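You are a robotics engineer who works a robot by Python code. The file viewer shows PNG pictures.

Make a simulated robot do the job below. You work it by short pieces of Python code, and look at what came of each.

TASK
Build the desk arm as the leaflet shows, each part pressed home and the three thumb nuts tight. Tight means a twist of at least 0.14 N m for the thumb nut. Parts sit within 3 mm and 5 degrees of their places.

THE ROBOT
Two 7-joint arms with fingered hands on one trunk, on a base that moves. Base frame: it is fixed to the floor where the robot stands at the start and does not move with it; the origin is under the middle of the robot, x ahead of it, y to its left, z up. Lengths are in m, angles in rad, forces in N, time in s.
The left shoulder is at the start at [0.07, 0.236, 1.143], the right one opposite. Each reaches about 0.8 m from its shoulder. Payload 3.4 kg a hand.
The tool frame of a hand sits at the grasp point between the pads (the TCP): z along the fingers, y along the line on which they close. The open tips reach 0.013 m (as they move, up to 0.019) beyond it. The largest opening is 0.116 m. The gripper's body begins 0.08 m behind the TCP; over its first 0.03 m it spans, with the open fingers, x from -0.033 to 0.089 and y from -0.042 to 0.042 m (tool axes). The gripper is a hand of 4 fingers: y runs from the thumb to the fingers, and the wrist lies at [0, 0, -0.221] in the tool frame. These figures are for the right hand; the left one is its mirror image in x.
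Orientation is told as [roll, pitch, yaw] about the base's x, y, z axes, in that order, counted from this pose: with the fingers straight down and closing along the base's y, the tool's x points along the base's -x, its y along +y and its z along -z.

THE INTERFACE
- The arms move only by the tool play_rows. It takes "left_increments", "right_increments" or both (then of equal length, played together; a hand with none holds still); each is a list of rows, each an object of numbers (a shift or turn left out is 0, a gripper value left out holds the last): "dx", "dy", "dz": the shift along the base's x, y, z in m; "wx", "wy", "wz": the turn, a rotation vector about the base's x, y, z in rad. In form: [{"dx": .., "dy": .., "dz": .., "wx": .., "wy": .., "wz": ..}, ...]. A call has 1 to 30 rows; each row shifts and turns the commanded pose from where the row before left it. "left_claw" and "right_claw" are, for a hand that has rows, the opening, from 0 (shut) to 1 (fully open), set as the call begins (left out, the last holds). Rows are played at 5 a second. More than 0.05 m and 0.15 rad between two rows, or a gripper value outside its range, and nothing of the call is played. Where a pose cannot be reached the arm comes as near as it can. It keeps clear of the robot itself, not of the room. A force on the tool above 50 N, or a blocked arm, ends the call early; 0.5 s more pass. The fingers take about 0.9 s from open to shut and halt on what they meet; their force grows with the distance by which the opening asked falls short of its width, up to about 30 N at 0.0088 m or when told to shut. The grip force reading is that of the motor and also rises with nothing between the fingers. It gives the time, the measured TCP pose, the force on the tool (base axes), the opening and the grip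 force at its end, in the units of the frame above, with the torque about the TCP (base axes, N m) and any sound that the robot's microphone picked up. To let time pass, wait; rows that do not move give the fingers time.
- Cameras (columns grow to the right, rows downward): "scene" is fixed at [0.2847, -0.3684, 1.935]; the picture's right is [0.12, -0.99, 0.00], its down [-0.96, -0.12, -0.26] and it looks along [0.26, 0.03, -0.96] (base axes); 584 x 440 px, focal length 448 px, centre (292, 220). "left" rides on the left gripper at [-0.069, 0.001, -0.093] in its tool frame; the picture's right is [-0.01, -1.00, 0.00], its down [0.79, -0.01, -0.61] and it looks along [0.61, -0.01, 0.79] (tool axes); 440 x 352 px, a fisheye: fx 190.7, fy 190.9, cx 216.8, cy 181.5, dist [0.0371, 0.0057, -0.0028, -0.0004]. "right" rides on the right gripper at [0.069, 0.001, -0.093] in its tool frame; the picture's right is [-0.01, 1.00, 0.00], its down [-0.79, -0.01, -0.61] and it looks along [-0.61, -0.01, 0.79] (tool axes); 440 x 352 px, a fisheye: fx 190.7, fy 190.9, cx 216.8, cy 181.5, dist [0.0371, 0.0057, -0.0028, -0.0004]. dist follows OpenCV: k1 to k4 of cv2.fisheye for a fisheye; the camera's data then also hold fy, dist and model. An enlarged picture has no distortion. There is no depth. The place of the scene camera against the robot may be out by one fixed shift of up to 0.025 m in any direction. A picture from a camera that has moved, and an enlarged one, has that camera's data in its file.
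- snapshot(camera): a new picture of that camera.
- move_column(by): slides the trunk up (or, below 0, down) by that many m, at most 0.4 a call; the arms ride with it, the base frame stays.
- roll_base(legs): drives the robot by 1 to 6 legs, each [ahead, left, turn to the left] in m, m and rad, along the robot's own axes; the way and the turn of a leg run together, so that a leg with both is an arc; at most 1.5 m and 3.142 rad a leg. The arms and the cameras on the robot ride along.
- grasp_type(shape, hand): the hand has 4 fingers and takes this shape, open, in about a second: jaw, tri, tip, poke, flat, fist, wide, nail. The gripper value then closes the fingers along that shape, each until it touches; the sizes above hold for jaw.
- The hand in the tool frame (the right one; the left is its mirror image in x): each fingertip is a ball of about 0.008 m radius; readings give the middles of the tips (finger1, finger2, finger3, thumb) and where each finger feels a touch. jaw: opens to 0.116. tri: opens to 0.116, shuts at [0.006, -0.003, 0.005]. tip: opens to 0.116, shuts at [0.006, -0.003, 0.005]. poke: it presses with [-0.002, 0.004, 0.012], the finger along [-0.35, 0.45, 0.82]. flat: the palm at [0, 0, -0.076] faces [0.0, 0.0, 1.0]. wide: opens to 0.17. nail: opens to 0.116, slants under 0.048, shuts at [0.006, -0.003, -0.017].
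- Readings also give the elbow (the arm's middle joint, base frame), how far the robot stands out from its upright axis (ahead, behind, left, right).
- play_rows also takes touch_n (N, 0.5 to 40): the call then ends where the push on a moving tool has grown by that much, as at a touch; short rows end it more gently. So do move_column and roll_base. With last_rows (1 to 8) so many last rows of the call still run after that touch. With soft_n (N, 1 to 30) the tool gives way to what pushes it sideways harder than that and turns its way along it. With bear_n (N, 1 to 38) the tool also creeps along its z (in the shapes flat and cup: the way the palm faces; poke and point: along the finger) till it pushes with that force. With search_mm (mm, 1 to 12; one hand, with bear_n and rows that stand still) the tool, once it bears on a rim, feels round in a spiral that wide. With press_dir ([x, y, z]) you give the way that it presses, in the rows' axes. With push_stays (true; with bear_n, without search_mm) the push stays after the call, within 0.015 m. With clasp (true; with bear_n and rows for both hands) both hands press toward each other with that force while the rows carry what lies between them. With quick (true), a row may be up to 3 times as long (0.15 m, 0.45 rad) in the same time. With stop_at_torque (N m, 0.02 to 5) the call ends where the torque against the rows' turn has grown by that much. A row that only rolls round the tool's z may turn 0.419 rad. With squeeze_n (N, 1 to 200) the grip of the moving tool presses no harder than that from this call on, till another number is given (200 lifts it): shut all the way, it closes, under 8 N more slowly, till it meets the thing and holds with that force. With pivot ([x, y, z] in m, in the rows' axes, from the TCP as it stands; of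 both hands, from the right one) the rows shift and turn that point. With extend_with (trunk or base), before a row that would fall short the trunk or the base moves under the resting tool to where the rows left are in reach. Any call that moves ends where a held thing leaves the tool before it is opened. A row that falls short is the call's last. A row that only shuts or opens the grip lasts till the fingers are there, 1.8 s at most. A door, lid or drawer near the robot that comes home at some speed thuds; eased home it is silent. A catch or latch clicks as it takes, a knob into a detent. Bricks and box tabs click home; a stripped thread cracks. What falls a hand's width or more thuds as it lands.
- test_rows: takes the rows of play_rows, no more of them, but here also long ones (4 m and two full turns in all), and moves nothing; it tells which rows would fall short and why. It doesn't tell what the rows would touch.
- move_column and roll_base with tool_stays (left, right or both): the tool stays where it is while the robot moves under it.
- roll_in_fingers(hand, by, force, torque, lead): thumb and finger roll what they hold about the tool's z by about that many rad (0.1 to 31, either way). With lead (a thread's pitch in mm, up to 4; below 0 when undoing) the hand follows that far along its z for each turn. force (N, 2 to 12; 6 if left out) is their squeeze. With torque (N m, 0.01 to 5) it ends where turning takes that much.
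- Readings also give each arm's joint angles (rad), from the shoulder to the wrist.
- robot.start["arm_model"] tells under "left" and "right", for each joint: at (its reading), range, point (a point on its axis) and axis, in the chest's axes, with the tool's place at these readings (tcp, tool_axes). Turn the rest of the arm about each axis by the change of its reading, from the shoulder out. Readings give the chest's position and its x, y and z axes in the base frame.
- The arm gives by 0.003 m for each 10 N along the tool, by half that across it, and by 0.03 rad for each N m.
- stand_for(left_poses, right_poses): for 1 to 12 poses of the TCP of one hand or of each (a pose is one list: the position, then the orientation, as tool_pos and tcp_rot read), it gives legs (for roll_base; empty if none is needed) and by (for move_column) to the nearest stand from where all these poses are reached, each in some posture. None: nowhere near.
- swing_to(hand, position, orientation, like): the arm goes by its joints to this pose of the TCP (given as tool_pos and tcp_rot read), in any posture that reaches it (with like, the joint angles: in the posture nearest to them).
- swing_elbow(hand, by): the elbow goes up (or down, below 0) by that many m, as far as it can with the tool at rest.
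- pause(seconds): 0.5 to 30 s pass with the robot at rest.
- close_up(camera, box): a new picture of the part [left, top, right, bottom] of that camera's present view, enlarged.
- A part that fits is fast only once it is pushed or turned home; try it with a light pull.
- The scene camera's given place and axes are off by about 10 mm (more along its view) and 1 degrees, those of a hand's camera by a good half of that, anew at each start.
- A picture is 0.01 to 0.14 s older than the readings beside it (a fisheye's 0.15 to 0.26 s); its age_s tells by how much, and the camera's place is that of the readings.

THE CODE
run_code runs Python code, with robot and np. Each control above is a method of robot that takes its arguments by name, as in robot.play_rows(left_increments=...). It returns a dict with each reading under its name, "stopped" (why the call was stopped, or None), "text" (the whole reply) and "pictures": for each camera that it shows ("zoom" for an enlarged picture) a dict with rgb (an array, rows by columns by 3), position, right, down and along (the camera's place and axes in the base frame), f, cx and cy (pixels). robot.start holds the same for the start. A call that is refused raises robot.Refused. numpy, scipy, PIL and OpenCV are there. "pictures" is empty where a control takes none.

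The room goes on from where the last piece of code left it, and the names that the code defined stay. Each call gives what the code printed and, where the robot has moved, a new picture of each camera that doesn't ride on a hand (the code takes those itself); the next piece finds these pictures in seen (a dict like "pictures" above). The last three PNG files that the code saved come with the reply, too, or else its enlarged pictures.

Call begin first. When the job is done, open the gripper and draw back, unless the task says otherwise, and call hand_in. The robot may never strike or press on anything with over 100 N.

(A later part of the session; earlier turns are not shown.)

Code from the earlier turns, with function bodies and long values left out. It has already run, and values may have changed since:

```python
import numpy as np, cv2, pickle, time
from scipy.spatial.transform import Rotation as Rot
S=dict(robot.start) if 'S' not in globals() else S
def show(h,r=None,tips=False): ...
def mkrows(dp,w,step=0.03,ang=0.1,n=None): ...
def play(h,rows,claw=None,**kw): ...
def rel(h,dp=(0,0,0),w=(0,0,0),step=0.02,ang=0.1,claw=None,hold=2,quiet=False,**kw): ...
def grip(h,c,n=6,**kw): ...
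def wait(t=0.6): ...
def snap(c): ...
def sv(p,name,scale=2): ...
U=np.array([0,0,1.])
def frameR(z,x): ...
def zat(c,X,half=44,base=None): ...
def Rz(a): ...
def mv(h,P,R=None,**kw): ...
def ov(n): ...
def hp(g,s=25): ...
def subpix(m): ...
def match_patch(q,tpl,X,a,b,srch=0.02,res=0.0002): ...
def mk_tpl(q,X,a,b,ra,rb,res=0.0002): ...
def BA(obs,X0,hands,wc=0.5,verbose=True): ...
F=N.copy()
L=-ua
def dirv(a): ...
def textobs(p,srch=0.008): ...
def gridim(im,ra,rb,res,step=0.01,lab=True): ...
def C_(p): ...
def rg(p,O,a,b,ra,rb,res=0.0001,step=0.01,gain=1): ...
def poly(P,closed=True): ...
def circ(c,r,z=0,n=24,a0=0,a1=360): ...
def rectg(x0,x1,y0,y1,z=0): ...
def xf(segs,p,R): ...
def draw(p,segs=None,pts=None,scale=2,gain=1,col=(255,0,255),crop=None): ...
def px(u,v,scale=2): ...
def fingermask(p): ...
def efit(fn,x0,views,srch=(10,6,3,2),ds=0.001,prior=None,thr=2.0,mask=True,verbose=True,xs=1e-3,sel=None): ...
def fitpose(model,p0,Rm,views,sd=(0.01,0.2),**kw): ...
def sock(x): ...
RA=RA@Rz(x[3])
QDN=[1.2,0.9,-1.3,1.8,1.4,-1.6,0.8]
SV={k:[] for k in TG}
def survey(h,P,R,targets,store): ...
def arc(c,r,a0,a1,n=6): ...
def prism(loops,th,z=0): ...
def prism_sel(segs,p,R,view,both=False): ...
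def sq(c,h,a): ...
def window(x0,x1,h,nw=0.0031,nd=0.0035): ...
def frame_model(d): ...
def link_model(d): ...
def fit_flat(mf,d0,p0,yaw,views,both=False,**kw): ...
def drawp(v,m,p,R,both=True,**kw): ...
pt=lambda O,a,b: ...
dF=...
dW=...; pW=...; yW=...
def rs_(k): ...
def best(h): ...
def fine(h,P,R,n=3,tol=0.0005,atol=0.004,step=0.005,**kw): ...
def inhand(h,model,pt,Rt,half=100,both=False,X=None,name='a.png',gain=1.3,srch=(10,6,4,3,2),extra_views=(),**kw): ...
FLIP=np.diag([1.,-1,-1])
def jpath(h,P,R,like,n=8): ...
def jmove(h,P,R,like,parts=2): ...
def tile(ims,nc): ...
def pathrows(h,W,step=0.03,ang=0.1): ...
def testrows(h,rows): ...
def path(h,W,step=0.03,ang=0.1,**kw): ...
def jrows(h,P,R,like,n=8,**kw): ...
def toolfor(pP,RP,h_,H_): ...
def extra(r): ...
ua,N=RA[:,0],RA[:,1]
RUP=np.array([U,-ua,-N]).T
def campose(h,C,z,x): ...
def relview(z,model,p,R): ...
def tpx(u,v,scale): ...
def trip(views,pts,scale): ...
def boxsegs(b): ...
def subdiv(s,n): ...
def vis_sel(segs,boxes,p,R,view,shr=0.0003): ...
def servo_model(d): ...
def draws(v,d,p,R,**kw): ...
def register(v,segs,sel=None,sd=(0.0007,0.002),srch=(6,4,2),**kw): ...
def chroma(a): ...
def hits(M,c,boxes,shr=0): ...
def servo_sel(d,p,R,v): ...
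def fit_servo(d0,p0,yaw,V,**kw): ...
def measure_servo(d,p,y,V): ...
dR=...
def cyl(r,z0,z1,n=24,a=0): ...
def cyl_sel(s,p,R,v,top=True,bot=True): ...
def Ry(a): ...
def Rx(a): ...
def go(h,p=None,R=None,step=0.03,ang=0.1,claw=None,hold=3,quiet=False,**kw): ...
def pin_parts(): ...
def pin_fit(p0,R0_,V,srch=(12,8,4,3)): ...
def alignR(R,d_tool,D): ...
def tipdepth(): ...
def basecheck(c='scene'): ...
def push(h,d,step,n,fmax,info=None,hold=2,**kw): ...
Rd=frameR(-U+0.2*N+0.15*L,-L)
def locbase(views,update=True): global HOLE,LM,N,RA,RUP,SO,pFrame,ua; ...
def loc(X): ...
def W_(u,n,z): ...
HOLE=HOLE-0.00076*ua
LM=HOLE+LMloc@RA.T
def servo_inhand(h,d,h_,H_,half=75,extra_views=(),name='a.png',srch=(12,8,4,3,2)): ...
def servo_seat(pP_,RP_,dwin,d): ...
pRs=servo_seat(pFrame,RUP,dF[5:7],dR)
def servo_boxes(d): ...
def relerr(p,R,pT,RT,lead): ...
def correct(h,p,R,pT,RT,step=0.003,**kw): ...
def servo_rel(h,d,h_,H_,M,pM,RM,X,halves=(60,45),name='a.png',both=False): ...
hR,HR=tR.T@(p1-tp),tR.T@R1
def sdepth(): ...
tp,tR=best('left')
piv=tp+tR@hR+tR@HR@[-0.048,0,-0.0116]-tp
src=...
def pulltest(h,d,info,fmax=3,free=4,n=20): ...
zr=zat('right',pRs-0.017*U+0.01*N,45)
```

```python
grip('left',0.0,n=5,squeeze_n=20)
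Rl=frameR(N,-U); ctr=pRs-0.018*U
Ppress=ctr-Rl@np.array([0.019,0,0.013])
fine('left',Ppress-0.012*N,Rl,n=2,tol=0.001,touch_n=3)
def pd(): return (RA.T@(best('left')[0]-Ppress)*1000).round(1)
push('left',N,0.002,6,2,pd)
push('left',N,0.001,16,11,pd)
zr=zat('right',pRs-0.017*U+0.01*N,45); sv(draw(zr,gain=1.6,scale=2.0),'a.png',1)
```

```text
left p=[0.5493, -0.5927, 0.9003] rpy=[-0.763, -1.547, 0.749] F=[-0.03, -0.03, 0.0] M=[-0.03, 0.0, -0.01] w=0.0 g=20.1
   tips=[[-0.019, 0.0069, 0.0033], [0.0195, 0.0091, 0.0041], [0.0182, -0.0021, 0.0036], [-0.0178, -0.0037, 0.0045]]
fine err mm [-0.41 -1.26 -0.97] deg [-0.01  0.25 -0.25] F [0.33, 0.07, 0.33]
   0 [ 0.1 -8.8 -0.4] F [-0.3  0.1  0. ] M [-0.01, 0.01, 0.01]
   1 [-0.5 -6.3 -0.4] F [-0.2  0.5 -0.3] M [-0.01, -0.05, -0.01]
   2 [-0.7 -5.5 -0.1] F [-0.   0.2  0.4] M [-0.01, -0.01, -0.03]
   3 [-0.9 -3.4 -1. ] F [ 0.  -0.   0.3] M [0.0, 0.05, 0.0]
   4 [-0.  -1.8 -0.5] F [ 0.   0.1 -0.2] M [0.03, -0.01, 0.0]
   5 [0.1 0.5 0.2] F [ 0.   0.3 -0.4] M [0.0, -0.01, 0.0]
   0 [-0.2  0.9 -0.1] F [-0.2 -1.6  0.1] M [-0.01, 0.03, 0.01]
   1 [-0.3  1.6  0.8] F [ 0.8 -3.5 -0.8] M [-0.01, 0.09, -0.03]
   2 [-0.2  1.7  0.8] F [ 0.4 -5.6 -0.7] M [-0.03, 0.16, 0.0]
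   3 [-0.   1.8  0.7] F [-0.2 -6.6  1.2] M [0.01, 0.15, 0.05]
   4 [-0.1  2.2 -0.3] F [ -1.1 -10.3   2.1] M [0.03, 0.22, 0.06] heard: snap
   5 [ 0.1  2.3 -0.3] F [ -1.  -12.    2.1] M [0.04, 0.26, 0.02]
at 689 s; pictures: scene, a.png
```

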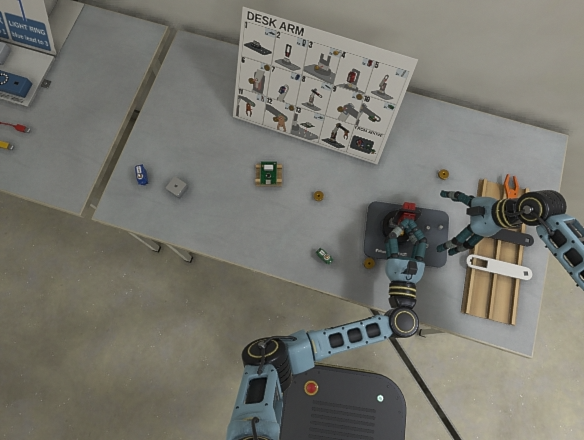

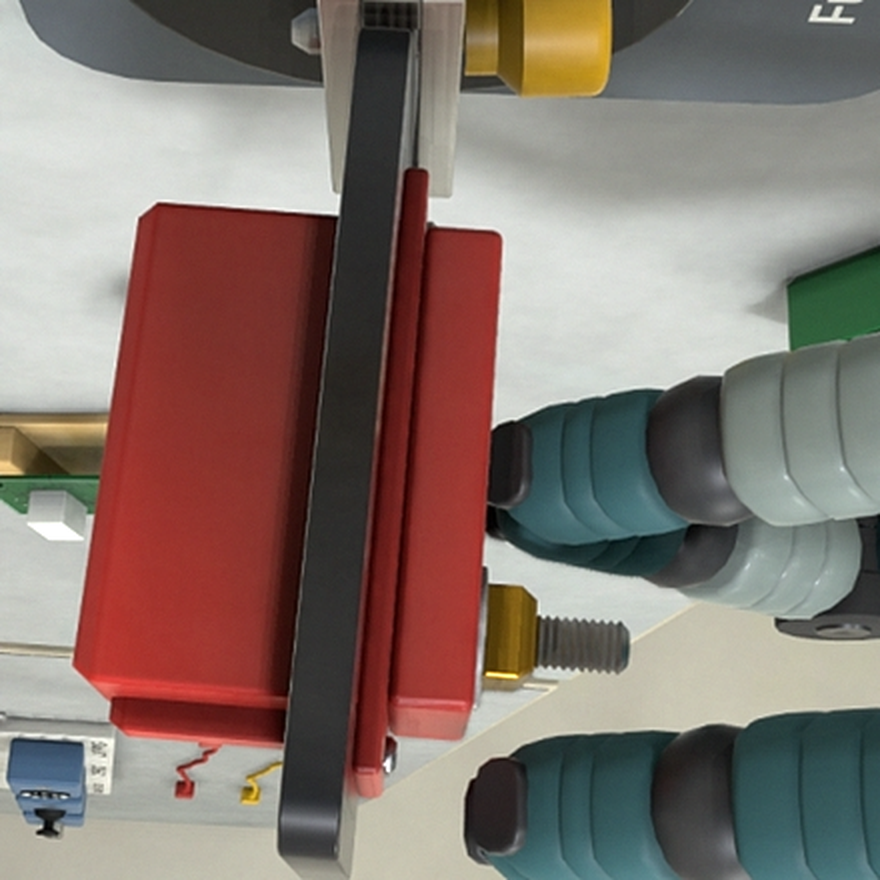

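```python
rel('left',-0.032*N,step=0.004)
Rp=frameR(N,-U)@Ry(np.radians(6)); head=HOLE-(0.0083+0.0185)*N
Ppress=head-Rp@np.array([0.019,0,0.013])
go('left',Ppress-0.014*N,Rp,step=0.008,touch_n=3)
push('left',N,0.002,8,1.5,pd)
push('left',N,0.001,12,9.5,pd)
zr=zat('right',HOLE-0.01*N,40); sv(draw(zr,gain=1.6,scale=1.6),'a.png',1)
rel('left',-0.02*N,step=0.004)
```

```text
left p=[0.5442, -0.5941, 0.917] rpy=[2.893, -1.566, -2.92] F=[-0.55, -0.13, -0.11] M=[0.01, -0.02, 0.04] w=0.0 g=20.1
left at [0.5428, -0.5942, 0.8634] err [ 0.7 -0.3 -0.9] [ 0.1 -0.1 -0.1] F [-0.19, 0.04, -0.19] w 0.0
   0 [ -0.5 -12.7   0.5] F [ 0.1 -0.  -0.6] M [0.01, -0.01, -0.02]
   1 [  0.4 -11.6  -0.4] F [ 0.2 -0.3  0.3] M [0.03, -0.01, 0.01]
   2 [ 0.1 -8.7  0.4] F [-0.1  0.4  0. ] M [-0.03, 0.0, -0.01]
   3 [ 0.4 -7.3  0.7] F [ 0.2  0.2 -0.2] M [-0.01, -0.02, -0.02]
   4 [-0.8 -4.8  1.2] F [-0.1  0.6 -0.5] M [-0.01, 0.02, -0.01]
   5 [ 0.8 -1.2  0.7] F [ 0.1  0.2 -0.1] M [0.04, -0.04, -0.01]
   6 [-0.3 -1.5  1.3] F [ 0.  -0.   0.3] M [-0.01, -0.04, -0.02]
   7 [ 0.2  0.3 -0.5] F [-0.  -2.2  0.2] M [-0.02, 0.06, 0.02]
   0 [ 0.2  0.5 -0.2] F [-0.3 -4.1  0. ] M [0.02, 0.04, 0.0]
   1 [0.3 0.2 0.5] F [-0.6 -6.3  0.1] M [0.03, 0.12, -0.01]
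   2 [1.  0.8 0.4] F [ 0.1 -7.8  1.2] M [-0.03, 0.1, -0.03]
   3 [1.2 0.8 0.9] F [  0.6 -10.1  -0.1] M [0.0, 0.14, -0.03]
left p=[0.5445, -0.5928, 0.8635] rpy=[-0.027, -1.465, -0.006] F=[-0.04, 0.48, 0.05] M=[0.01, 0.04, -0.03] w=0.0 g=20.4
at 705 s; pictures: scene, a.png
```

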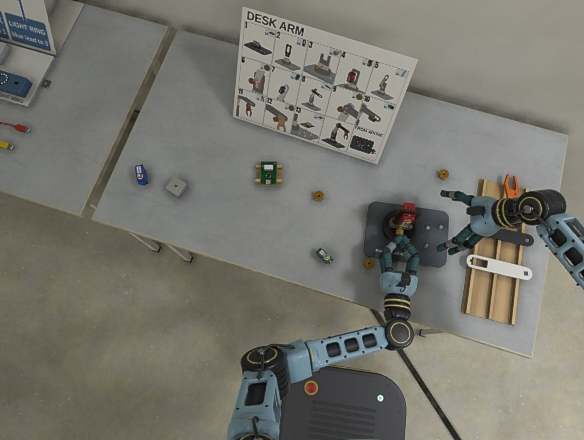

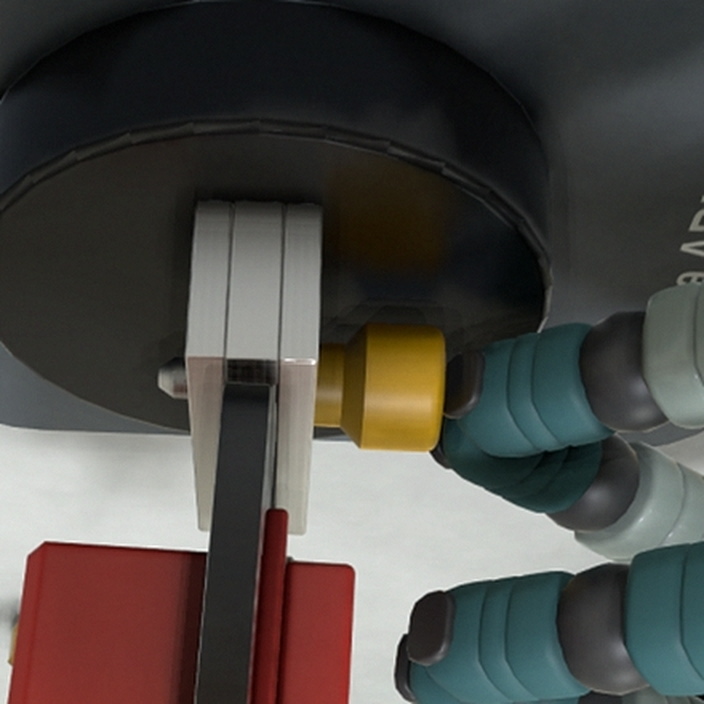

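```python
rel('left',-0.03*N+0.03*U,step=0.01)
mv('left',[0.49,-0.59,0.92],frameR(N,-U),claw=1); wait(0.5)
locbase([zat('left',LM[1],56),zat('scene',LM[1],48)])
pFrame=HOLE-N*dF[8]/2-0.001*U; pRs=servo_seat(pFrame,RUP,dF[5:7],dR)
V=[zat('left',pRs-0.015*U,55),zat('right',pRs-0.015*U,45)]
p1,R1=fitpose(servo_model(dR),pRs,RUP,V,sel=[servo_sel(dR,pRs,RUP,v) for v in V],srch=(10,6,3,2),feat=chroma,thr=4,sd=(0.005,0.1))
relerr(p1,R1,pRs,RUP,[0,0,0]); pRed,RRed=p1,R1
sv(tile([draws(v,dR,p1,R1,gain=1.5,scale=1.5) for v in V],2),'a.png',1)
RW=Rz(yW); sv(rg(SV['white'][3],pW-[0,0,0.0055],RW[:,0],RW[:,1],(-.03,.16),(-.04,.04),0.0002),'b.png',1)
path('left',[([0.46,-0.48,0.96],frameR(dirv(-15),-U)),([0.50,-0.30,0.99],frameR(dirv(-30),-U))])
mv('right',[0.52,-0.78,0.98]); mv('right',[0.40,-0.86,1.0],frameR(-U,-F)); print(S['right_joint angles'])
jpath('right',[0.42,-0.88,1.0],frameR(-U,L),QDN,6)
```

```text
left p=[0.5133, -0.594, 0.8925] rpy=[-0.024, -1.465, -0.006] F=[-0.19, 0.29, -0.06] M=[0.01, 0.06, 0.02] w=0.0 g=20.2
left at [0.4904, -0.5891, 0.9201] err [-0.4 -0.9 -0.1] [-0.2  0.   0.1] F [-0.28, -0.11, 0.46] w 0.1156
[[ 0.2  0.8  0.2  0.8  0.2  0.8]
 [ nan  nan -0.1  0.  -0.  -0. ]]
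turn deg -0.07731584917649652 shift [0.0325 0.4095]
efit n=569/2248 med|r|=0.51px inl=0.62
offset mm [0.49 1.35 1.33] turn deg [-1.45 -0.11  1.12]
left p=[0.4983, -0.3012, 0.9905] rpy=[-1.688, -1.563, 1.135] F=[-0.6, -0.2, -0.3] M=[-0.01, 0.02, -0.04] w=0.1157 g=0.1
   q [0.44, 1.569, -1.176, 2.094, 1.377, 0.635, 1.386] elbow [0.1063, -0.052, 1.1773]
right at [0.5186, -0.7801, 0.9786] err [1.4 0.1 1.4] [0. 0. 0.] F [-0.44, -0.51, 0.49] w 0.1155
right at [0.3986, -0.8603, 1.0027] err [ 1.4  0.3 -2.7] [-0.  -0.2  0.1] F [-0.39, -0.33, 0.24] w 0.1155
[2.056, 1.26, -2.016, 2.098, -1.435, 1.517, 2.374]
q1 [ 1.29  1.25 -1.18  1.98  1.54 -1.72  0.71] 1.1134152729258277e-05
  0.00 [ 0.397 -0.857  1.004] z [-0. -0. -1.] wrist [ 0.4  -0.86  1.23] elbow [ 0.16 -1.05  1.24]
  0.17 [ 0.423 -0.707  1.063] z [ 0.1   0.67 -0.73] wrist [ 0.4  -0.86  1.23] elbow [ 0.17 -1.05  1.23]
  0.33 [ 0.494 -0.659  1.18 ] z [ 0.39  0.9  -0.2 ] wrist [ 0.41 -0.86  1.23] elbow [ 0.17 -1.05  1.22]
  0.50 [ 0.585 -0.724  1.236] z [0.79 0.61 0.05] wrist [ 0.41 -0.86  1.23] elbow [ 0.17 -1.05  1.21]
  0.67 [ 0.626 -0.826  1.174] z [ 0.96  0.18 -0.23] wrist [ 0.41 -0.86  1.22] elbow [ 0.17 -1.05  1.2 ]
  0.83 [ 0.564 -0.88   1.057] z [ 0.66 -0.04 -0.75] wrist [ 0.42 -0.87  1.22] elbow [ 0.17 -1.05  1.19]
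  1.00 [ 0.42 -0.88  1.  ] z [ 0.  0. -1.] wrist [ 0.42 -0.88  1.22] elbow [ 0.17 -1.05  1.18]
at 718 s; pictures: scene, a.png, b.png
```

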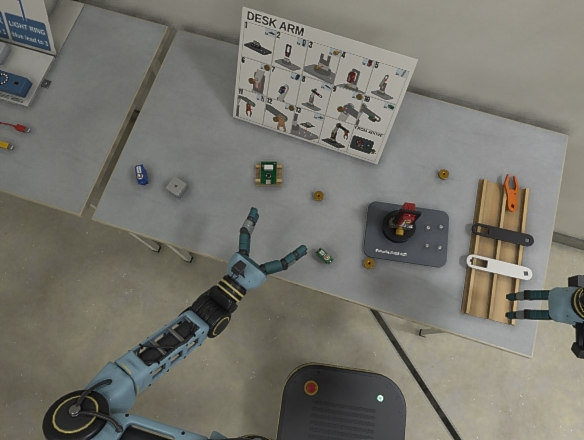

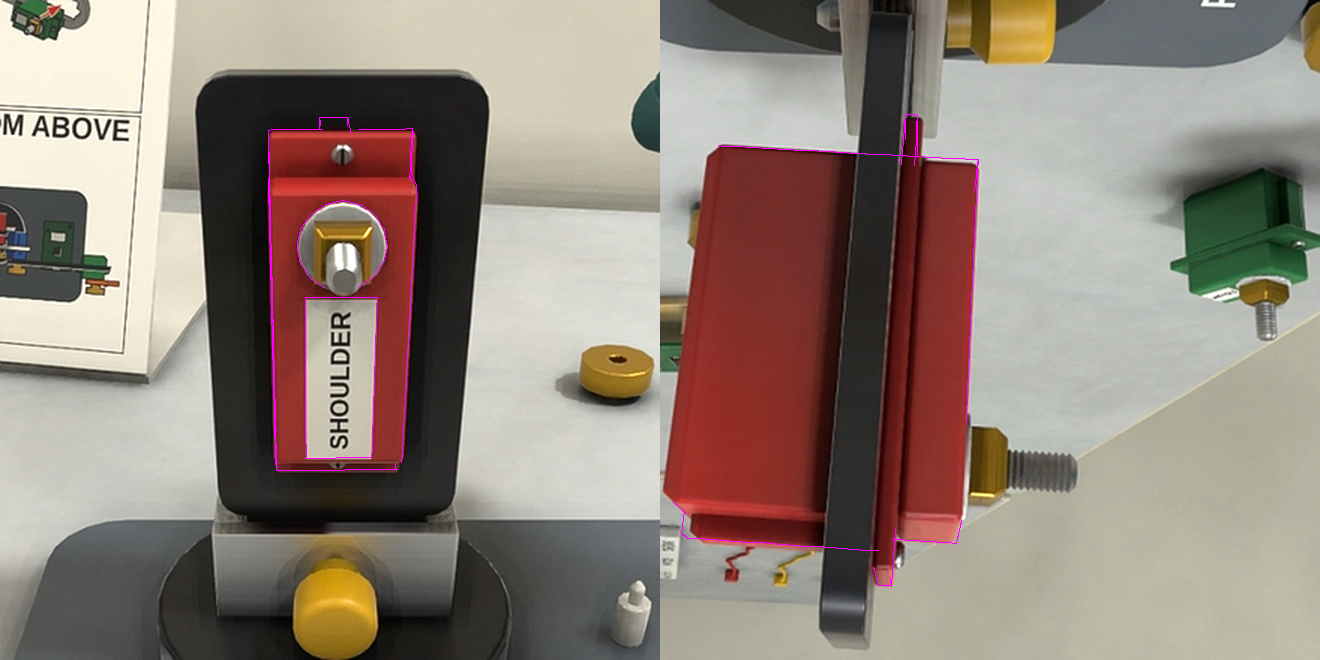

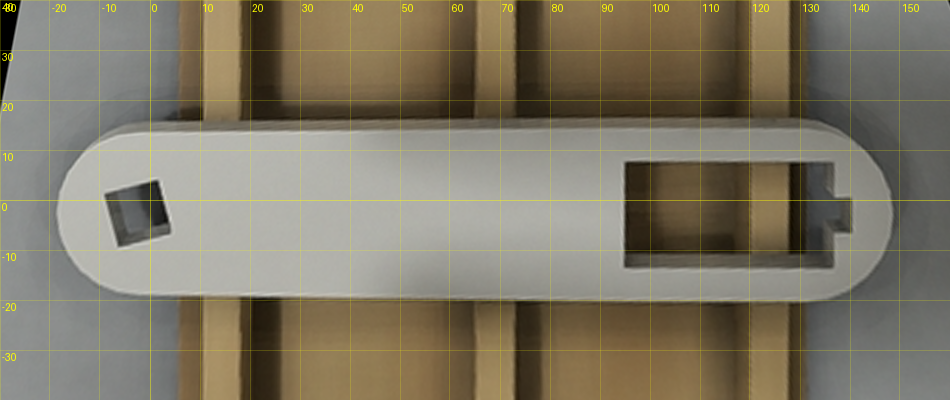

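```python
top=HOLE+0.0022*N+(dF[1]-0.001)*U
Pt=top-Rd@np.array([0.019,0,0.0125])
grip('right',0.0,n=1,squeeze_n=20)
path('right',[([0.50,-0.78,1.02],frameR(-U,-L)),(Pt+0.04*U,Rd)])
go('right',Pt+0.008*U,Rd,step=0.008,touch_n=3)
grip('left',0.0,n=1,squeeze_n=20)
Ppress=HOLE-(0.0083+0.0185)*N-Rp@np.array([0.019,0,0.013])
path('left',[([0.46,-0.48,0.95],frameR(dirv(-15),-U)),(Ppress-0.04*N+0.03*U,Rp)])
go('left',Ppress-0.01*N,Rp,step=0.008,touch_n=3)
sv(tile([draw(zat('right',top,50),pts=[top],gain=1.5,scale=1.3),draw(zat('left',HOLE-0.02*N,50),gain=1.5,scale=1.3)],2),'a.png',1)
```

```text
right p=[0.3987, -0.8603, 1.0027] rpy=[0.0, 0.003, -0.025] F=[-0.09, 0.05, -0.04] M=[0.0, 0.0, -0.02] w=0.0 g=0.1
   tips=[[0.0192, 0.0079, 0.0062], [-0.0198, 0.0054, 0.0048], [-0.019, -0.0095, 0.005], [0.0193, -0.0055, 0.0045]]
right p=[0.5951, -0.5807, 0.9961] rpy=[-0.2, -0.147, 1.575] F=[-0.1, -0.1, 0.1] M=[-0.01, 0.02, 0.01] w=0.0 g=20.1
   q [1.763, 0.197, -1.822, 1.145, -1.377, 1.216, 0.911] elbow [0.3353, -0.8285, 1.2387]
right at [0.5946, -0.5788, 0.9665] err [ 0.7 -0.4 -0.1] [-0.2  0.   0.1] F [0.14, -0.1, 0.07] w 0.0
left p=[0.4978, -0.3014, 0.9914] rpy=[-1.748, -1.564, 1.198] F=[0.16, -0.01, 0.12] M=[-0.01, -0.03, -0.01] w=0.0 g=5.8
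   tips=[[-0.0192, 0.0069, 0.0057], [0.018, 0.0081, 0.0052], [0.019, -0.0065, 0.005], [-0.0183, -0.0061, 0.0052]]
left p=[0.5176, -0.592, 0.8888] rpy=[0.042, -1.464, -0.077] F=[-0.6, 0.8, 0.0] M=[0.02, -0.04, 0.0] w=0.0 g=19.9
   q [0.436, 0.218, -1.316, 1.618, 2.143, 1.258, 0.005] elbow [0.1996, -0.297, 0.9511]
left at [0.5482, -0.5943, 0.8649] err [-0.3 -0.4 -2.4] [-0.3  0.  -0.3] F [-0.06, -0.15, -0.31] w 0.0
at 743 s; pictures: scene, a.png
```

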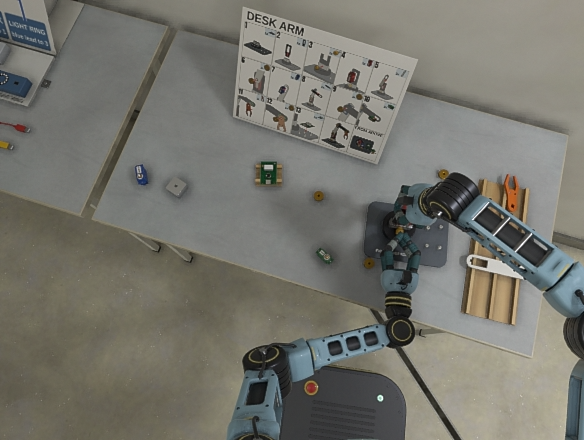

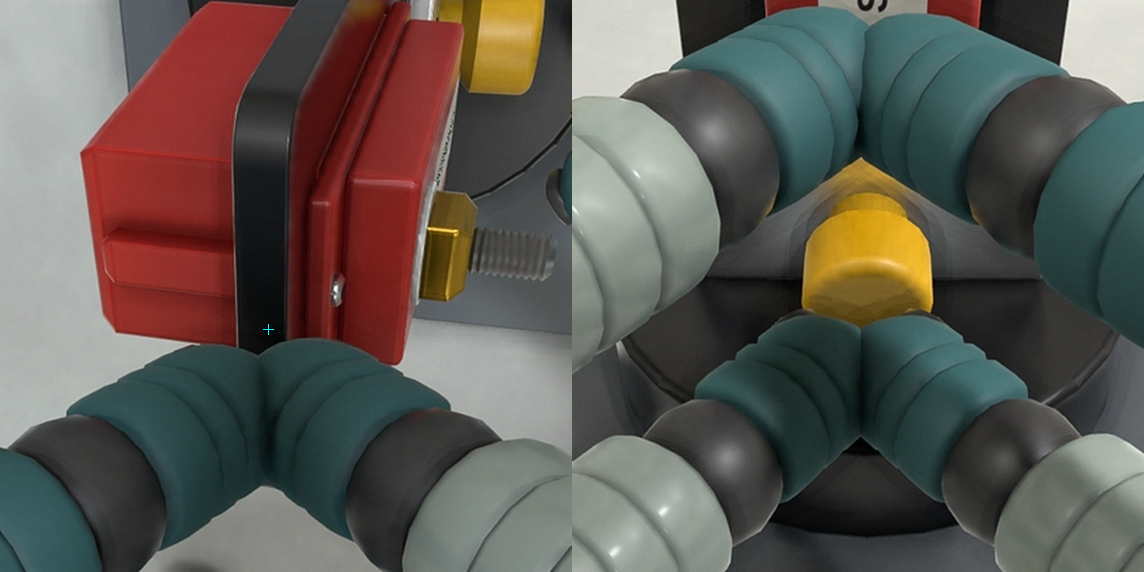

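```python
r=rel('right',[0,0,-0.016],step=0.002,touch_n=3)
r=play('right',[{}]*10,bear_n=22,press_dir=[0,0,-1],push_stays=True); show('right',r)
go('left',Ppress-0.003*N,Rp,step=0.003,touch_n=3)
push('left',N,0.0015,18,24,pd)
sv(draw(zat('right',HOLE-0.015*N,40),gain=1.5,scale=1.3),'a.png',1)
rel('left',-0.03*N,step=0.004)
rel('right',0.04*U,step=0.008)
```

```text
right p=[0.5938, -0.5792, 0.9571] rpy=[-0.198, -0.147, 1.575] F=[-0.1, 0.4, 1.5] M=[-0.01, 0.0, 0.01] w=0.0 g=8.6
   stopped in row 8 (right hand): the force on the tool changed by as much as was asked; the commanded pose now lies on the row's line, as far along as the tool got
right p=[0.5936, -0.5794, 0.9566] rpy=[-0.207, -0.141, 1.576] F=[0.21, -0.32, 18.57] M=[-0.41, -0.08, -0.05] w=0.0 g=20.2
   right_still pressing with: 22
left at [0.5547, -0.5942, 0.8621] err [ 0.2 -0.7  0.4] [-0.3  0.   0.3] F [0.01, -0.14, 0.05] w 0.0 right_still pressing with: 22
   0 [ 0.1 -1.7 -0.3] F [ 0.3  0.1 -0. ] M [0.02, 0.0, 0.01] right_still pressing with: 22
   1 [-0.2 -0.3 -0.1] F [-0.5  0.4 -0.4] M [-0.02, 0.02, 0.0] right_still pressing with: 22
   2 [-0.1  0.   0.2] F [ 0.7 -3.  -0.2] M [-0.04, 0.06, -0.03] right_still pressing with: 22
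   3 [ 0.3  0.3 -1.4] F [-0.5 -5.3  1.7] M [-0.01, 0.05, 0.02] right_still pressing with: 22
   4 [ 0.6  0.4 -1.4] F [-1.4 -9.8  2. ] M [0.01, 0.14, 0.0] right_still pressing with: 22
   5 [ 0.7 -0.3 -1.4] F [ -0.8 -11.7   1.8] M [0.05, 0.15, 0.04] right_still pressing with: 22
   6 [ 0.6 -0.1 -1.4] F [ -0.4 -15.4   1.7] M [0.04, 0.19, 0.01] right_still pressing with: 22
   7 [ 0.7  0.4 -1. ] F [  0.5 -16.6   1.5] M [0.03, 0.28, 0.03] right_still pressing with: 22
   8 [ 0.8  0.5 -1. ] F [  0.5 -20.7   1. ] M [0.03, 0.33, -0.04] right_still pressing with: 22
   9 [ 0.2  0.4 -0.7] F [  0.7 -23.5   1.1] M [-0.04, 0.37, 0.04] right_still pressing with: 22
   10 [ 0.3  0.6 -0.6] F [  0.5 -27.    1.1] M [0.04, 0.45, 0.06] right_still pressing with: 22
left p=[0.5427, -0.5939, 0.8631] rpy=[0.052, -1.468, -0.087] F=[0.03, 0.03, 0.25] M=[0.01, -0.02, -0.01] w=0.0 g=20.1
   right_still pressing with: 22
right p=[0.5949, -0.578, 0.9853] rpy=[-0.2, -0.148, 1.574] F=[0.03, -0.11, 0.1] M=[-0.02, 0.0, -0.04] w=0.0 g=20.0
at 763 s; pictures: scene, a.png
```

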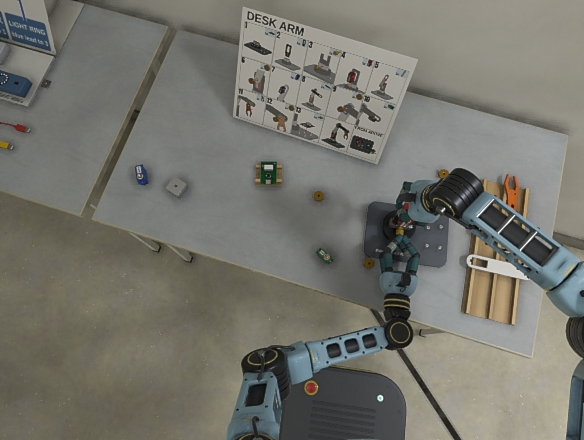

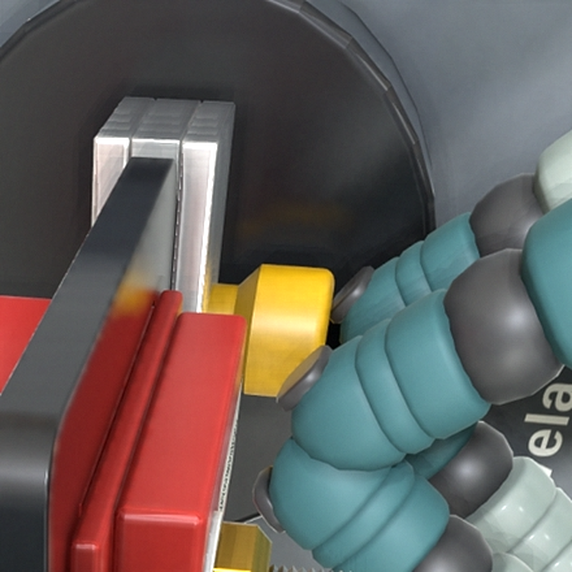

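```python
rel('left',-0.03*N+0.03*U,step=0.01)
path('left',[([0.46,-0.48,0.96],frameR(dirv(-15),-U)),([0.50,-0.30,0.99],frameR(dirv(-30),-U))],claw=1)
path('right',[([0.52,-0.76,1.01],frameR(-U,-L)),([0.40,-0.86,1.0],frameR(-U,-F))])
jmove('right',[0.42,-0.88,1.0],frameR(-U,L),QDN,3)
Rg=frameR(-U,RW[:,0]); Pg=pW+RW@[0.0185,0,0]; Pg[2]=pW[2]-0.0027+0.0045
mv('right',Pg+0.06*U,Rg,claw=0.44); mv('right',Pg+0.025*U,Rg,step=0.01)
MW=link_model(dW)
z=zat('right',pW+RW@[0.04,0,0],100); sv(drawp(z,MW,pW,RW,gain=1.1,scale=1.6),'a.png',1)
```

```text
left p=[0.5138, -0.5933, 0.8918] rpy=[0.048, -1.468, -0.082] F=[-0.21, 0.1, 0.13] M=[0.01, 0.03, -0.01] w=0.0 g=20.0
left p=[0.4973, -0.2979, 0.9884] rpy=[-0.487, -1.562, -0.057] F=[0.1, -0.5, 0.8] M=[-0.01, 0.03, 0.02] w=0.1159 g=0.0
   q [0.375, 1.578, -1.117, 2.105, 1.398, 0.634, 1.365] elbow [0.105, -0.0518, 1.1787]
right p=[0.3996, -0.8595, 1.0005] rpy=[0.0, 0.001, -0.017] F=[0.5, 0.6, 0.9] M=[-0.01, 0.02, 0.02] w=0.0 g=20.0
   q [2.065, 1.257, -2.023, 2.093, -1.431, 1.513, 2.363] elbow [0.1621, -1.0526, 1.2336]
right p=[0.4219, -0.8801, 1.0018] rpy=[0.005, -0.001, -1.596] F=[-1.2, -0.5, -0.3] M=[-0.02, 0.01, 0.01] w=0.0 g=20.2
   q [1.414, 1.251, -1.271, 1.983, 1.583, -1.726, 0.724] elbow [0.1698, -1.0518, 1.1754]
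right at [0.5125, -0.896, 0.8842] err [ 1.2 -0.7 -0.6] [-0.1 -0.4  0.1] F [0.99, 0.15, -0.09] w 0.051
right at [0.514, -0.8976, 0.849] err [-0.3  0.9 -0.4] [-0.2  0.   0.1] F [0.13, -0.08, -0.25] w 0.051
at 782 s; pictures: scene, a.png
```

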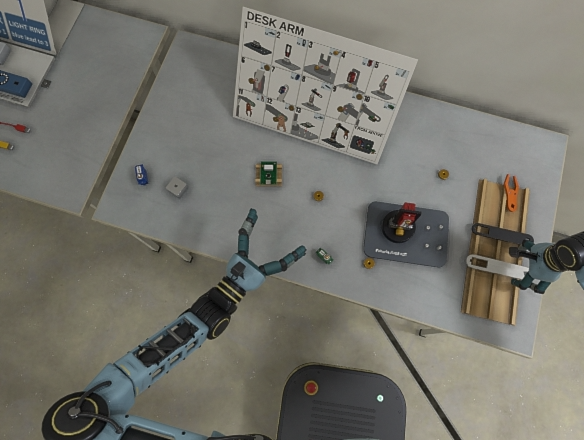

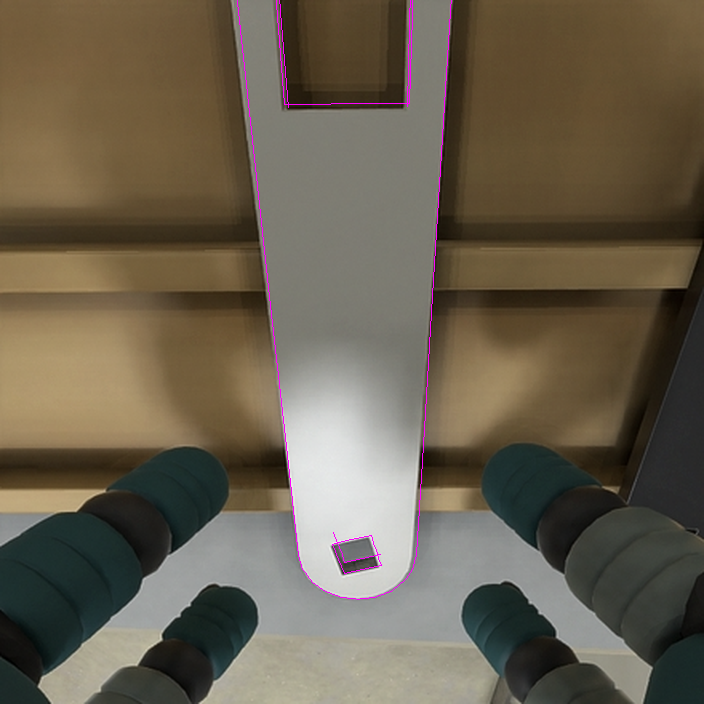

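```python
go('right',Pg+0.004*U,Rg,step=0.006,touch_n=3)
fine('right',Pg,Rg,n=2,tol=0.0007,touch_n=3)
grip('right',0.0,n=7,squeeze_n=25); print(S.get('right_touch'))
rel('right',[0,0,0.03],step=0.005,hold=3)
hW,HW=inhand('right',MW,np.array([-0.0185,0,0.0018]),FLIP,half=100,X=[0.02,0,0.003],both=True,gain=1.1)
```

```text
right at [0.5133, -0.8945, 0.829] err [ 0.4 -2.2 -1.4] [0.4 0.1 0. ] F [0.11, 0.09, -0.48] w 0.051
fine err mm [0.81 0.24 0.49] deg [-0.22  0.34  0.08] F [0.02, 0.23, -0.13]
right p=[0.5133, -0.8967, 0.8239] rpy=[0.006, 0.003, -1.69] F=[-0.1, 0.0, -0.01] M=[-0.03, 0.01, -0.02] w=0.0279 g=25.5
   tips=[[0.0187, 0.0223, 0.0039], [-0.0193, 0.0207, 0.0039], [-0.0193, -0.0197, 0.0042], [0.0183, -0.0199, 0.0048]]
[[0.018, 0.0165, 0.004], [-0.0178, 0.0159, 0.0045], [-0.0179, -0.0159, 0.0043], [0.0179, -0.0153, 0.0042]]
right p=[0.5121, -0.897, 0.8538] rpy=[0.006, 0.003, -1.69] F=[0.02, 0.23, -0.14] M=[-0.02, 0.02, -0.01] w=0.0279 g=25.3
efit n=238/1052 med|r|=0.20px inl=0.90
in hand [-21.4    0.25   2.89] [1.48 3.12 0.93]
at 790 s; pictures: scene, a.png
```

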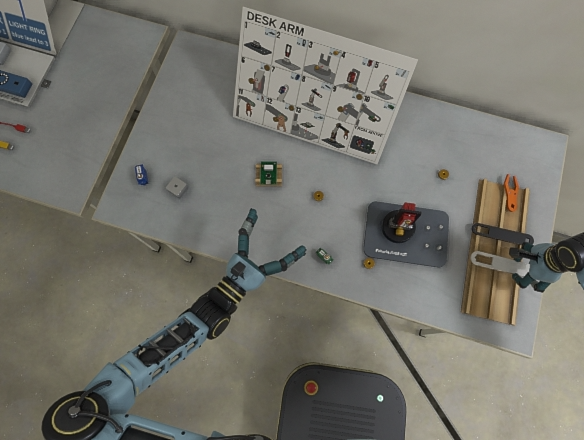

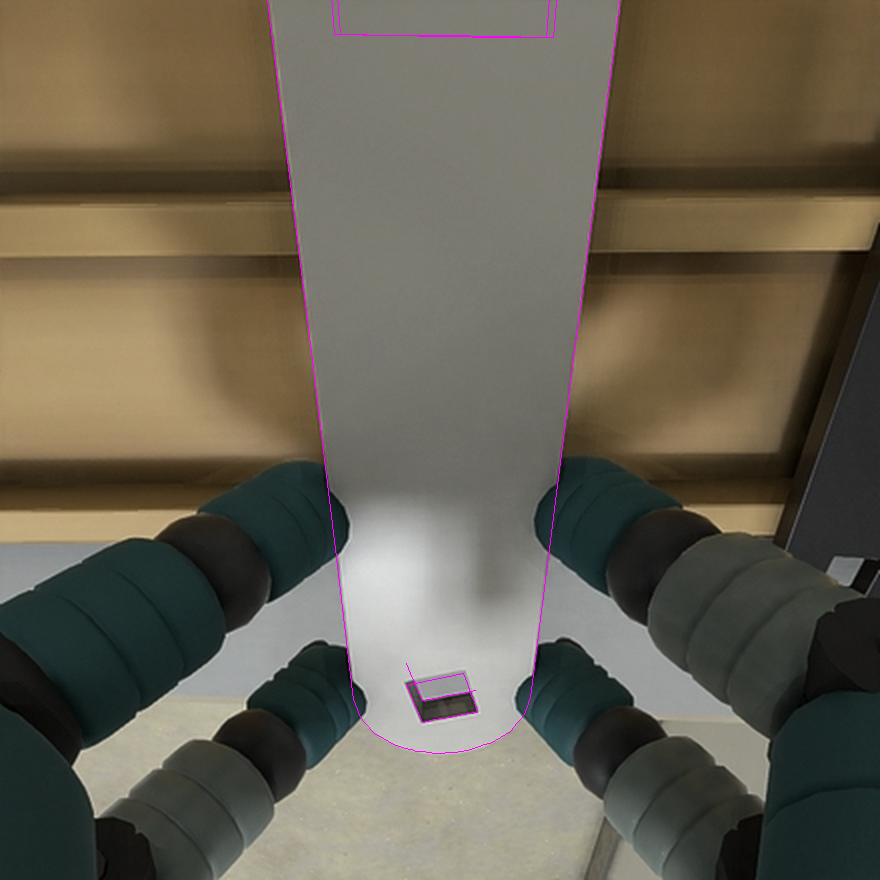

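```python
mv('right',[0.46,-0.89,0.95]); mv('right',[0.44,-0.88,1.0],frameR(-U,L))
QLEV2=[0.3,0.9,-1.0,2.2,2.2,1.1,0.0]
jrows('right',[0.52,-0.74,1.0],frameR(N,U),QLEV2)
def linkpose(pS,RS,dlink,turn):
    """link (front face at its hole) seated on a servo's square; turn = link axis from the servo axis, seen from the front"""
    return pS+RS@[0,0,0.0005+0.0055], RS@Rz(turn)
pWs,RWs=linkpose(pRed,RRed,dW,-dW[6]); print(loc(pWs),RA.T@RWs[:,0])
hW,HW=np.array([-0.0185,0,0.002]),FLIP
P,R=toolfor(pWs-0.035*N,RWs,hW,HW)
path('right',[(P-0.02*N+0.02*U,R)]); go('right',P,R,step=0.008,touch_n=3)
OBSL=campose('left',[0.545,-0.36,1.02],[0.35,-0.9,0.05],-U); print(OBSL[0])
mv('left',*OBSL); wait(0.5)
tp,tR=best('right'); p0,R_=tp+tR@hW,tR@HW
b=snap('right'); V=[zat('right',p0+R_@[0.0,0,0],50,b),zat('right',p0+R_@[0.115,0,0],75,b),zat('left',p0+R_@[0.06,0,0],80)]
p1,R1=fitpose(MW,p0,R_,V,sel=[prism_sel(MW,p0,R_,v,True) for v in V],srch=(10,6,4,3,2),sd=(0.003,0.05))
hW,HW=tR.T@(p1-tp),tR.T@R1; print(hW*1000,np.degrees(Rot.from_matrix(HW@FLIP).as_rotvec()))
sv(tile([drawp(v,MW,p1,R1,gain=1.2,scale=1.4) for v in V],3),'a.png',1)
```

```text
right at [0.4603, -0.8895, 0.9492] err [-0.3 -0.5  0.8] [0. 0. 0.] F [-1.16, -0.27, 0.6] w 0.0279
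right at [0.4398, -0.8786, 1.0011] err [ 0.2 -1.4 -1.1] [-0.  -0.5 -0.1] F [-0.51, -0.05, 0.26] w 0.0279
right p=[0.52, -0.7417, 0.9984] rpy=[1.968, 1.567, -1.211] F=[0.5, 0.2, -0.4] M=[-0.02, 0.0, -0.02] w=0.0274 g=25.4
   q [0.515, 0.927, -1.204, 2.213, 2.332, 1.208, 0.068] elbow [0.159, -1.0014, 1.0368]
[  0.6 -18.8  76.6] [0.2537 0.0295 0.9668]
right p=[0.5196, -0.5956, 0.9576] rpy=[-1.463, 1.312, 1.662] F=[0.1, 0.1, -0.1] M=[0.02, 0.02, 0.03] w=0.0274 g=25.2
   q [0.51, 0.403, -1.304, 1.897, 2.213, 1.309, 0.185] elbow [0.1964, -0.8843, 0.9664]
right at [0.5397, -0.6009, 0.9347] err [0.6 1.1 2.1] [-0.1 -0.2  0.1] F [-0.24, 0.26, -0.26] w 0.0275
[ 0.579  -0.4502  0.9559]
left at [0.5784, -0.4523, 0.9579] err [ 0.6  2.1 -2. ] [0.1 0.1 0.2] F [0.41, -0.1, -0.5] w 0.1159
efit n=924/3156 med|r|=0.43px inl=0.70
[-17.3988  -0.2604   1.272 ] [-0.5128 -0.6115  0.8176]
at 808 s; pictures: scene, a.png
```

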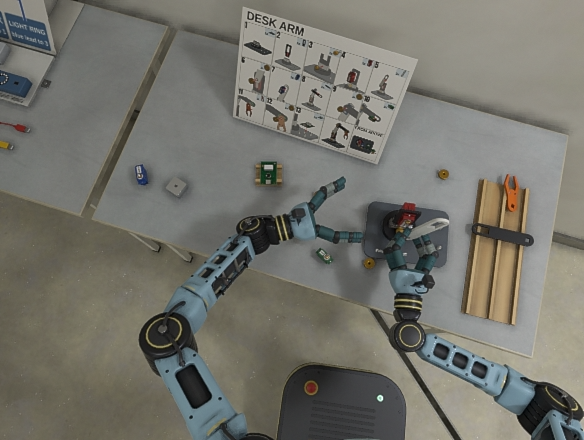

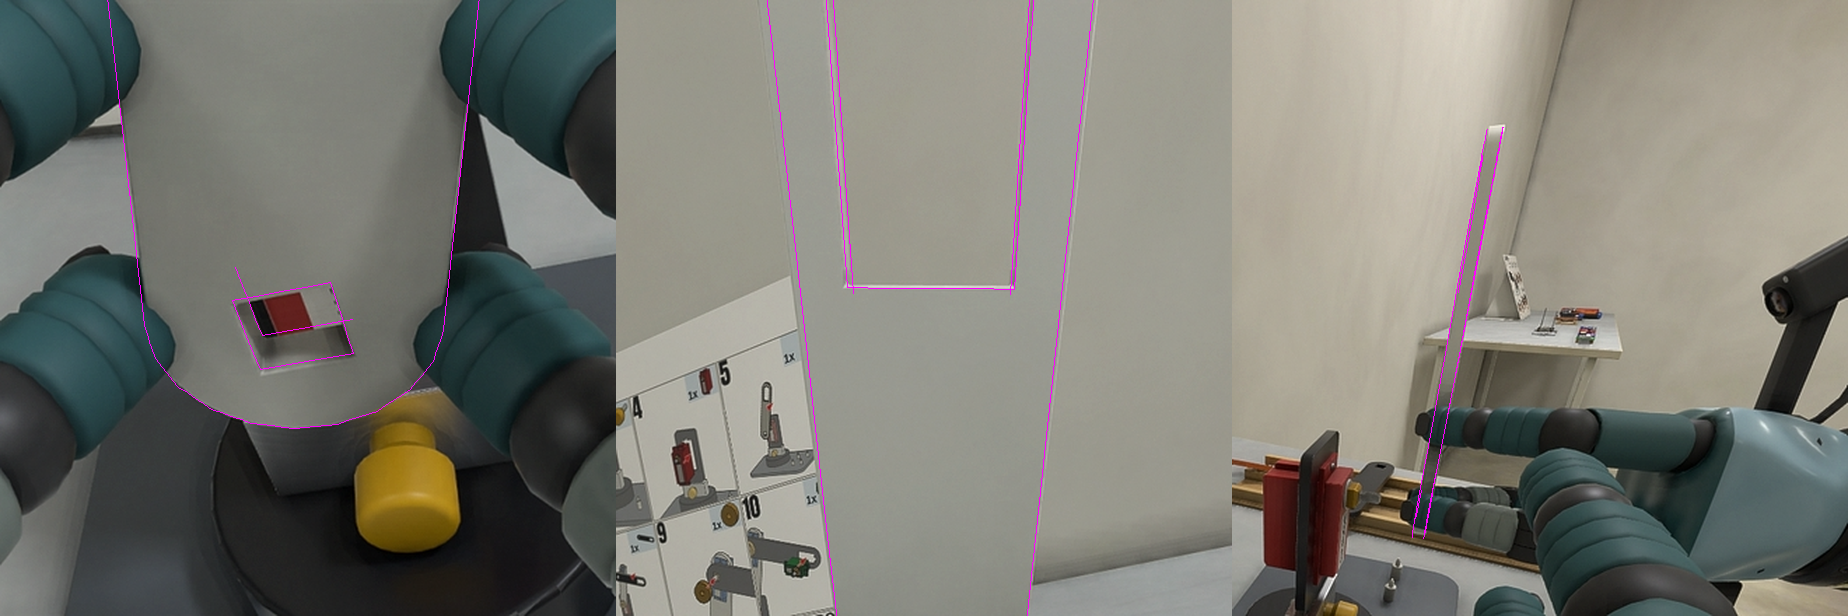

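```python
P,R=toolfor(pWs-0.022*N,RWs,hW,HW); go('right',P,R,step=0.004,touch_n=2)
P,R=toolfor(pWs-0.009*N,RWs,hW,HW); fine('right',P,R,n=2,step=0.003,touch_n=2)
tp,tR=best('right'); p0,R_=tp+tR@hW,tR@HW
zr=zat('right',p0,37); zl=zat('left',p0+0.01*N,37)
def shaftsegs(pS,RS): return xf(np.concatenate([rectg(-.005,.005,-.005,.005,0.0047),rectg(-.0035,.0035,-.0035,.0035,0.0062),circ((0,0),.002,.0168,10),circ((0,0),.003,.0158,12),circ((0,0),.003,.0062,12)]),pS,RS)
sv(tile([draw(v,np.concatenate([xf(MW,p0,R_),shaftsegs(pRed,RRed)]),gain=1.3) for v in(zr,zl)],2),'a.png',1)
```

```text
right at [0.553, -0.5996, 0.9359] err [ 0.8 -0.3 -0.2] [-0.2 -0.4  0. ] F [-0.07, -0.19, -0.53] w 0.0275
fine err mm [-0.1   0.92 -0.24] deg [-0.18 -0.03  0.38] F [0.04, 0.14, -0.06]
at 814 s; pictures: scene, a.png
```

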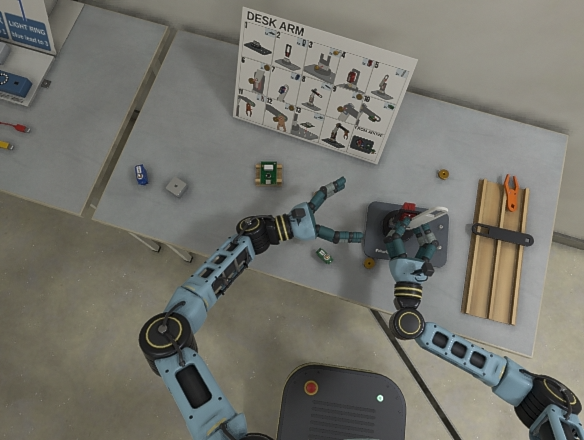

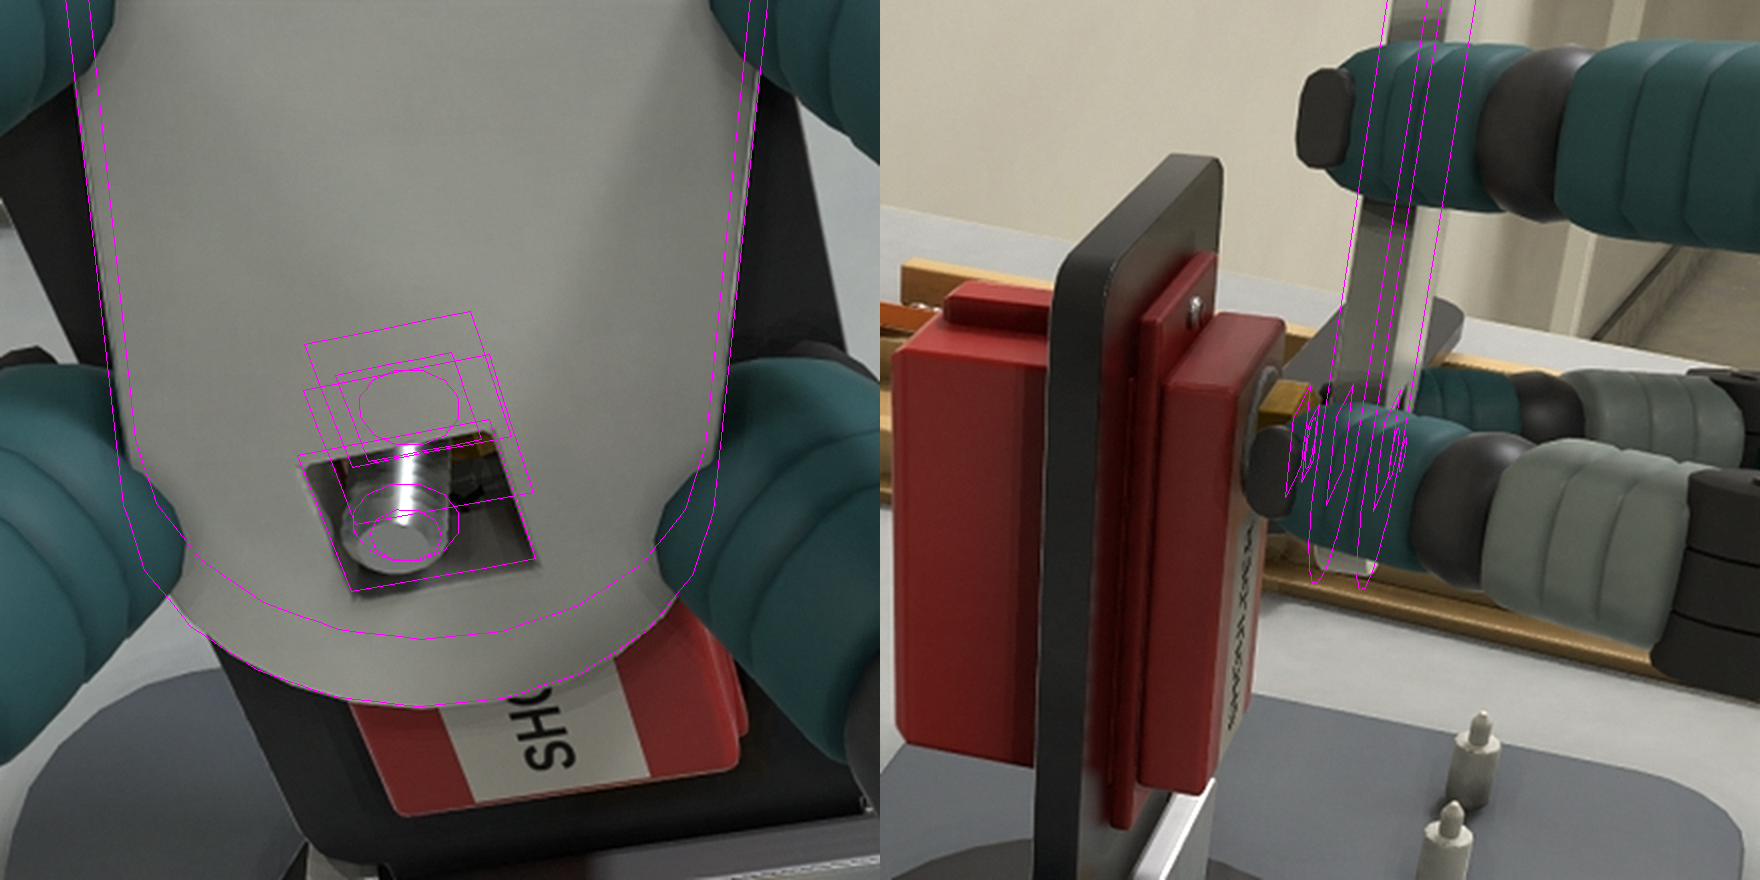

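```python
tp,tR=best('right')
rel('right',tR@[-0.0004,-0.0015,0],hold=3)
zr0=zat('right',p0,37)
Nn=-RRed[:,2]
def wd():
    tp,tR=best('right'); return (RA.T@(tp+tR@hW-pWs)*1000).round(1)
push('right',Nn,0.001,14,3,wd)
zr=zat('right',p0+0.009*N,37); zl=zat('left',p0+0.01*N,37)
sv(tile([draw(v,gain=1.3,scale=1.4) for v in(zr0,zr,zl)],3),'a.png',1)
```

```text
right p=[0.5659, -0.5988, 0.9367] rpy=[-1.515, 1.323, 1.611] F=[0.28, 0.41, -0.6] M=[0.01, -0.02, -0.01] w=0.0275 g=25.2
   0 [-1.1 -8.5  0.8] F [ 0.   0.3 -0.7] M [0.03, 0.04, 0.0]
   1 [-1.4 -8.2  2.1] F [-0.1 -0.1 -0.3] M [-0.02, 0.0, -0.01]
   2 [-1.3 -6.3  1.1] F [ 0.4  0.  -0.5] M [0.0, 0.02, 0.01]
   3 [-1.  -6.9  0.3] F [ 0.4  0.2 -0.4] M [0.02, 0.02, -0.02]
   4 [-1.6 -4.8  1.5] F [ 0.1 -0.7 -0.3] M [0.03, 0.09, -0.03]
   5 [-1.7 -4.5  1.5] F [ 0.9 -1.9 -1.2] M [-0.02, 0.04, 0.0]
   6 [-1.8 -4.6  1.4] F [ 0.6 -2.6 -1.7] M [0.02, 0.05, -0.01]
at 820 s; pictures: scene, a.png
```

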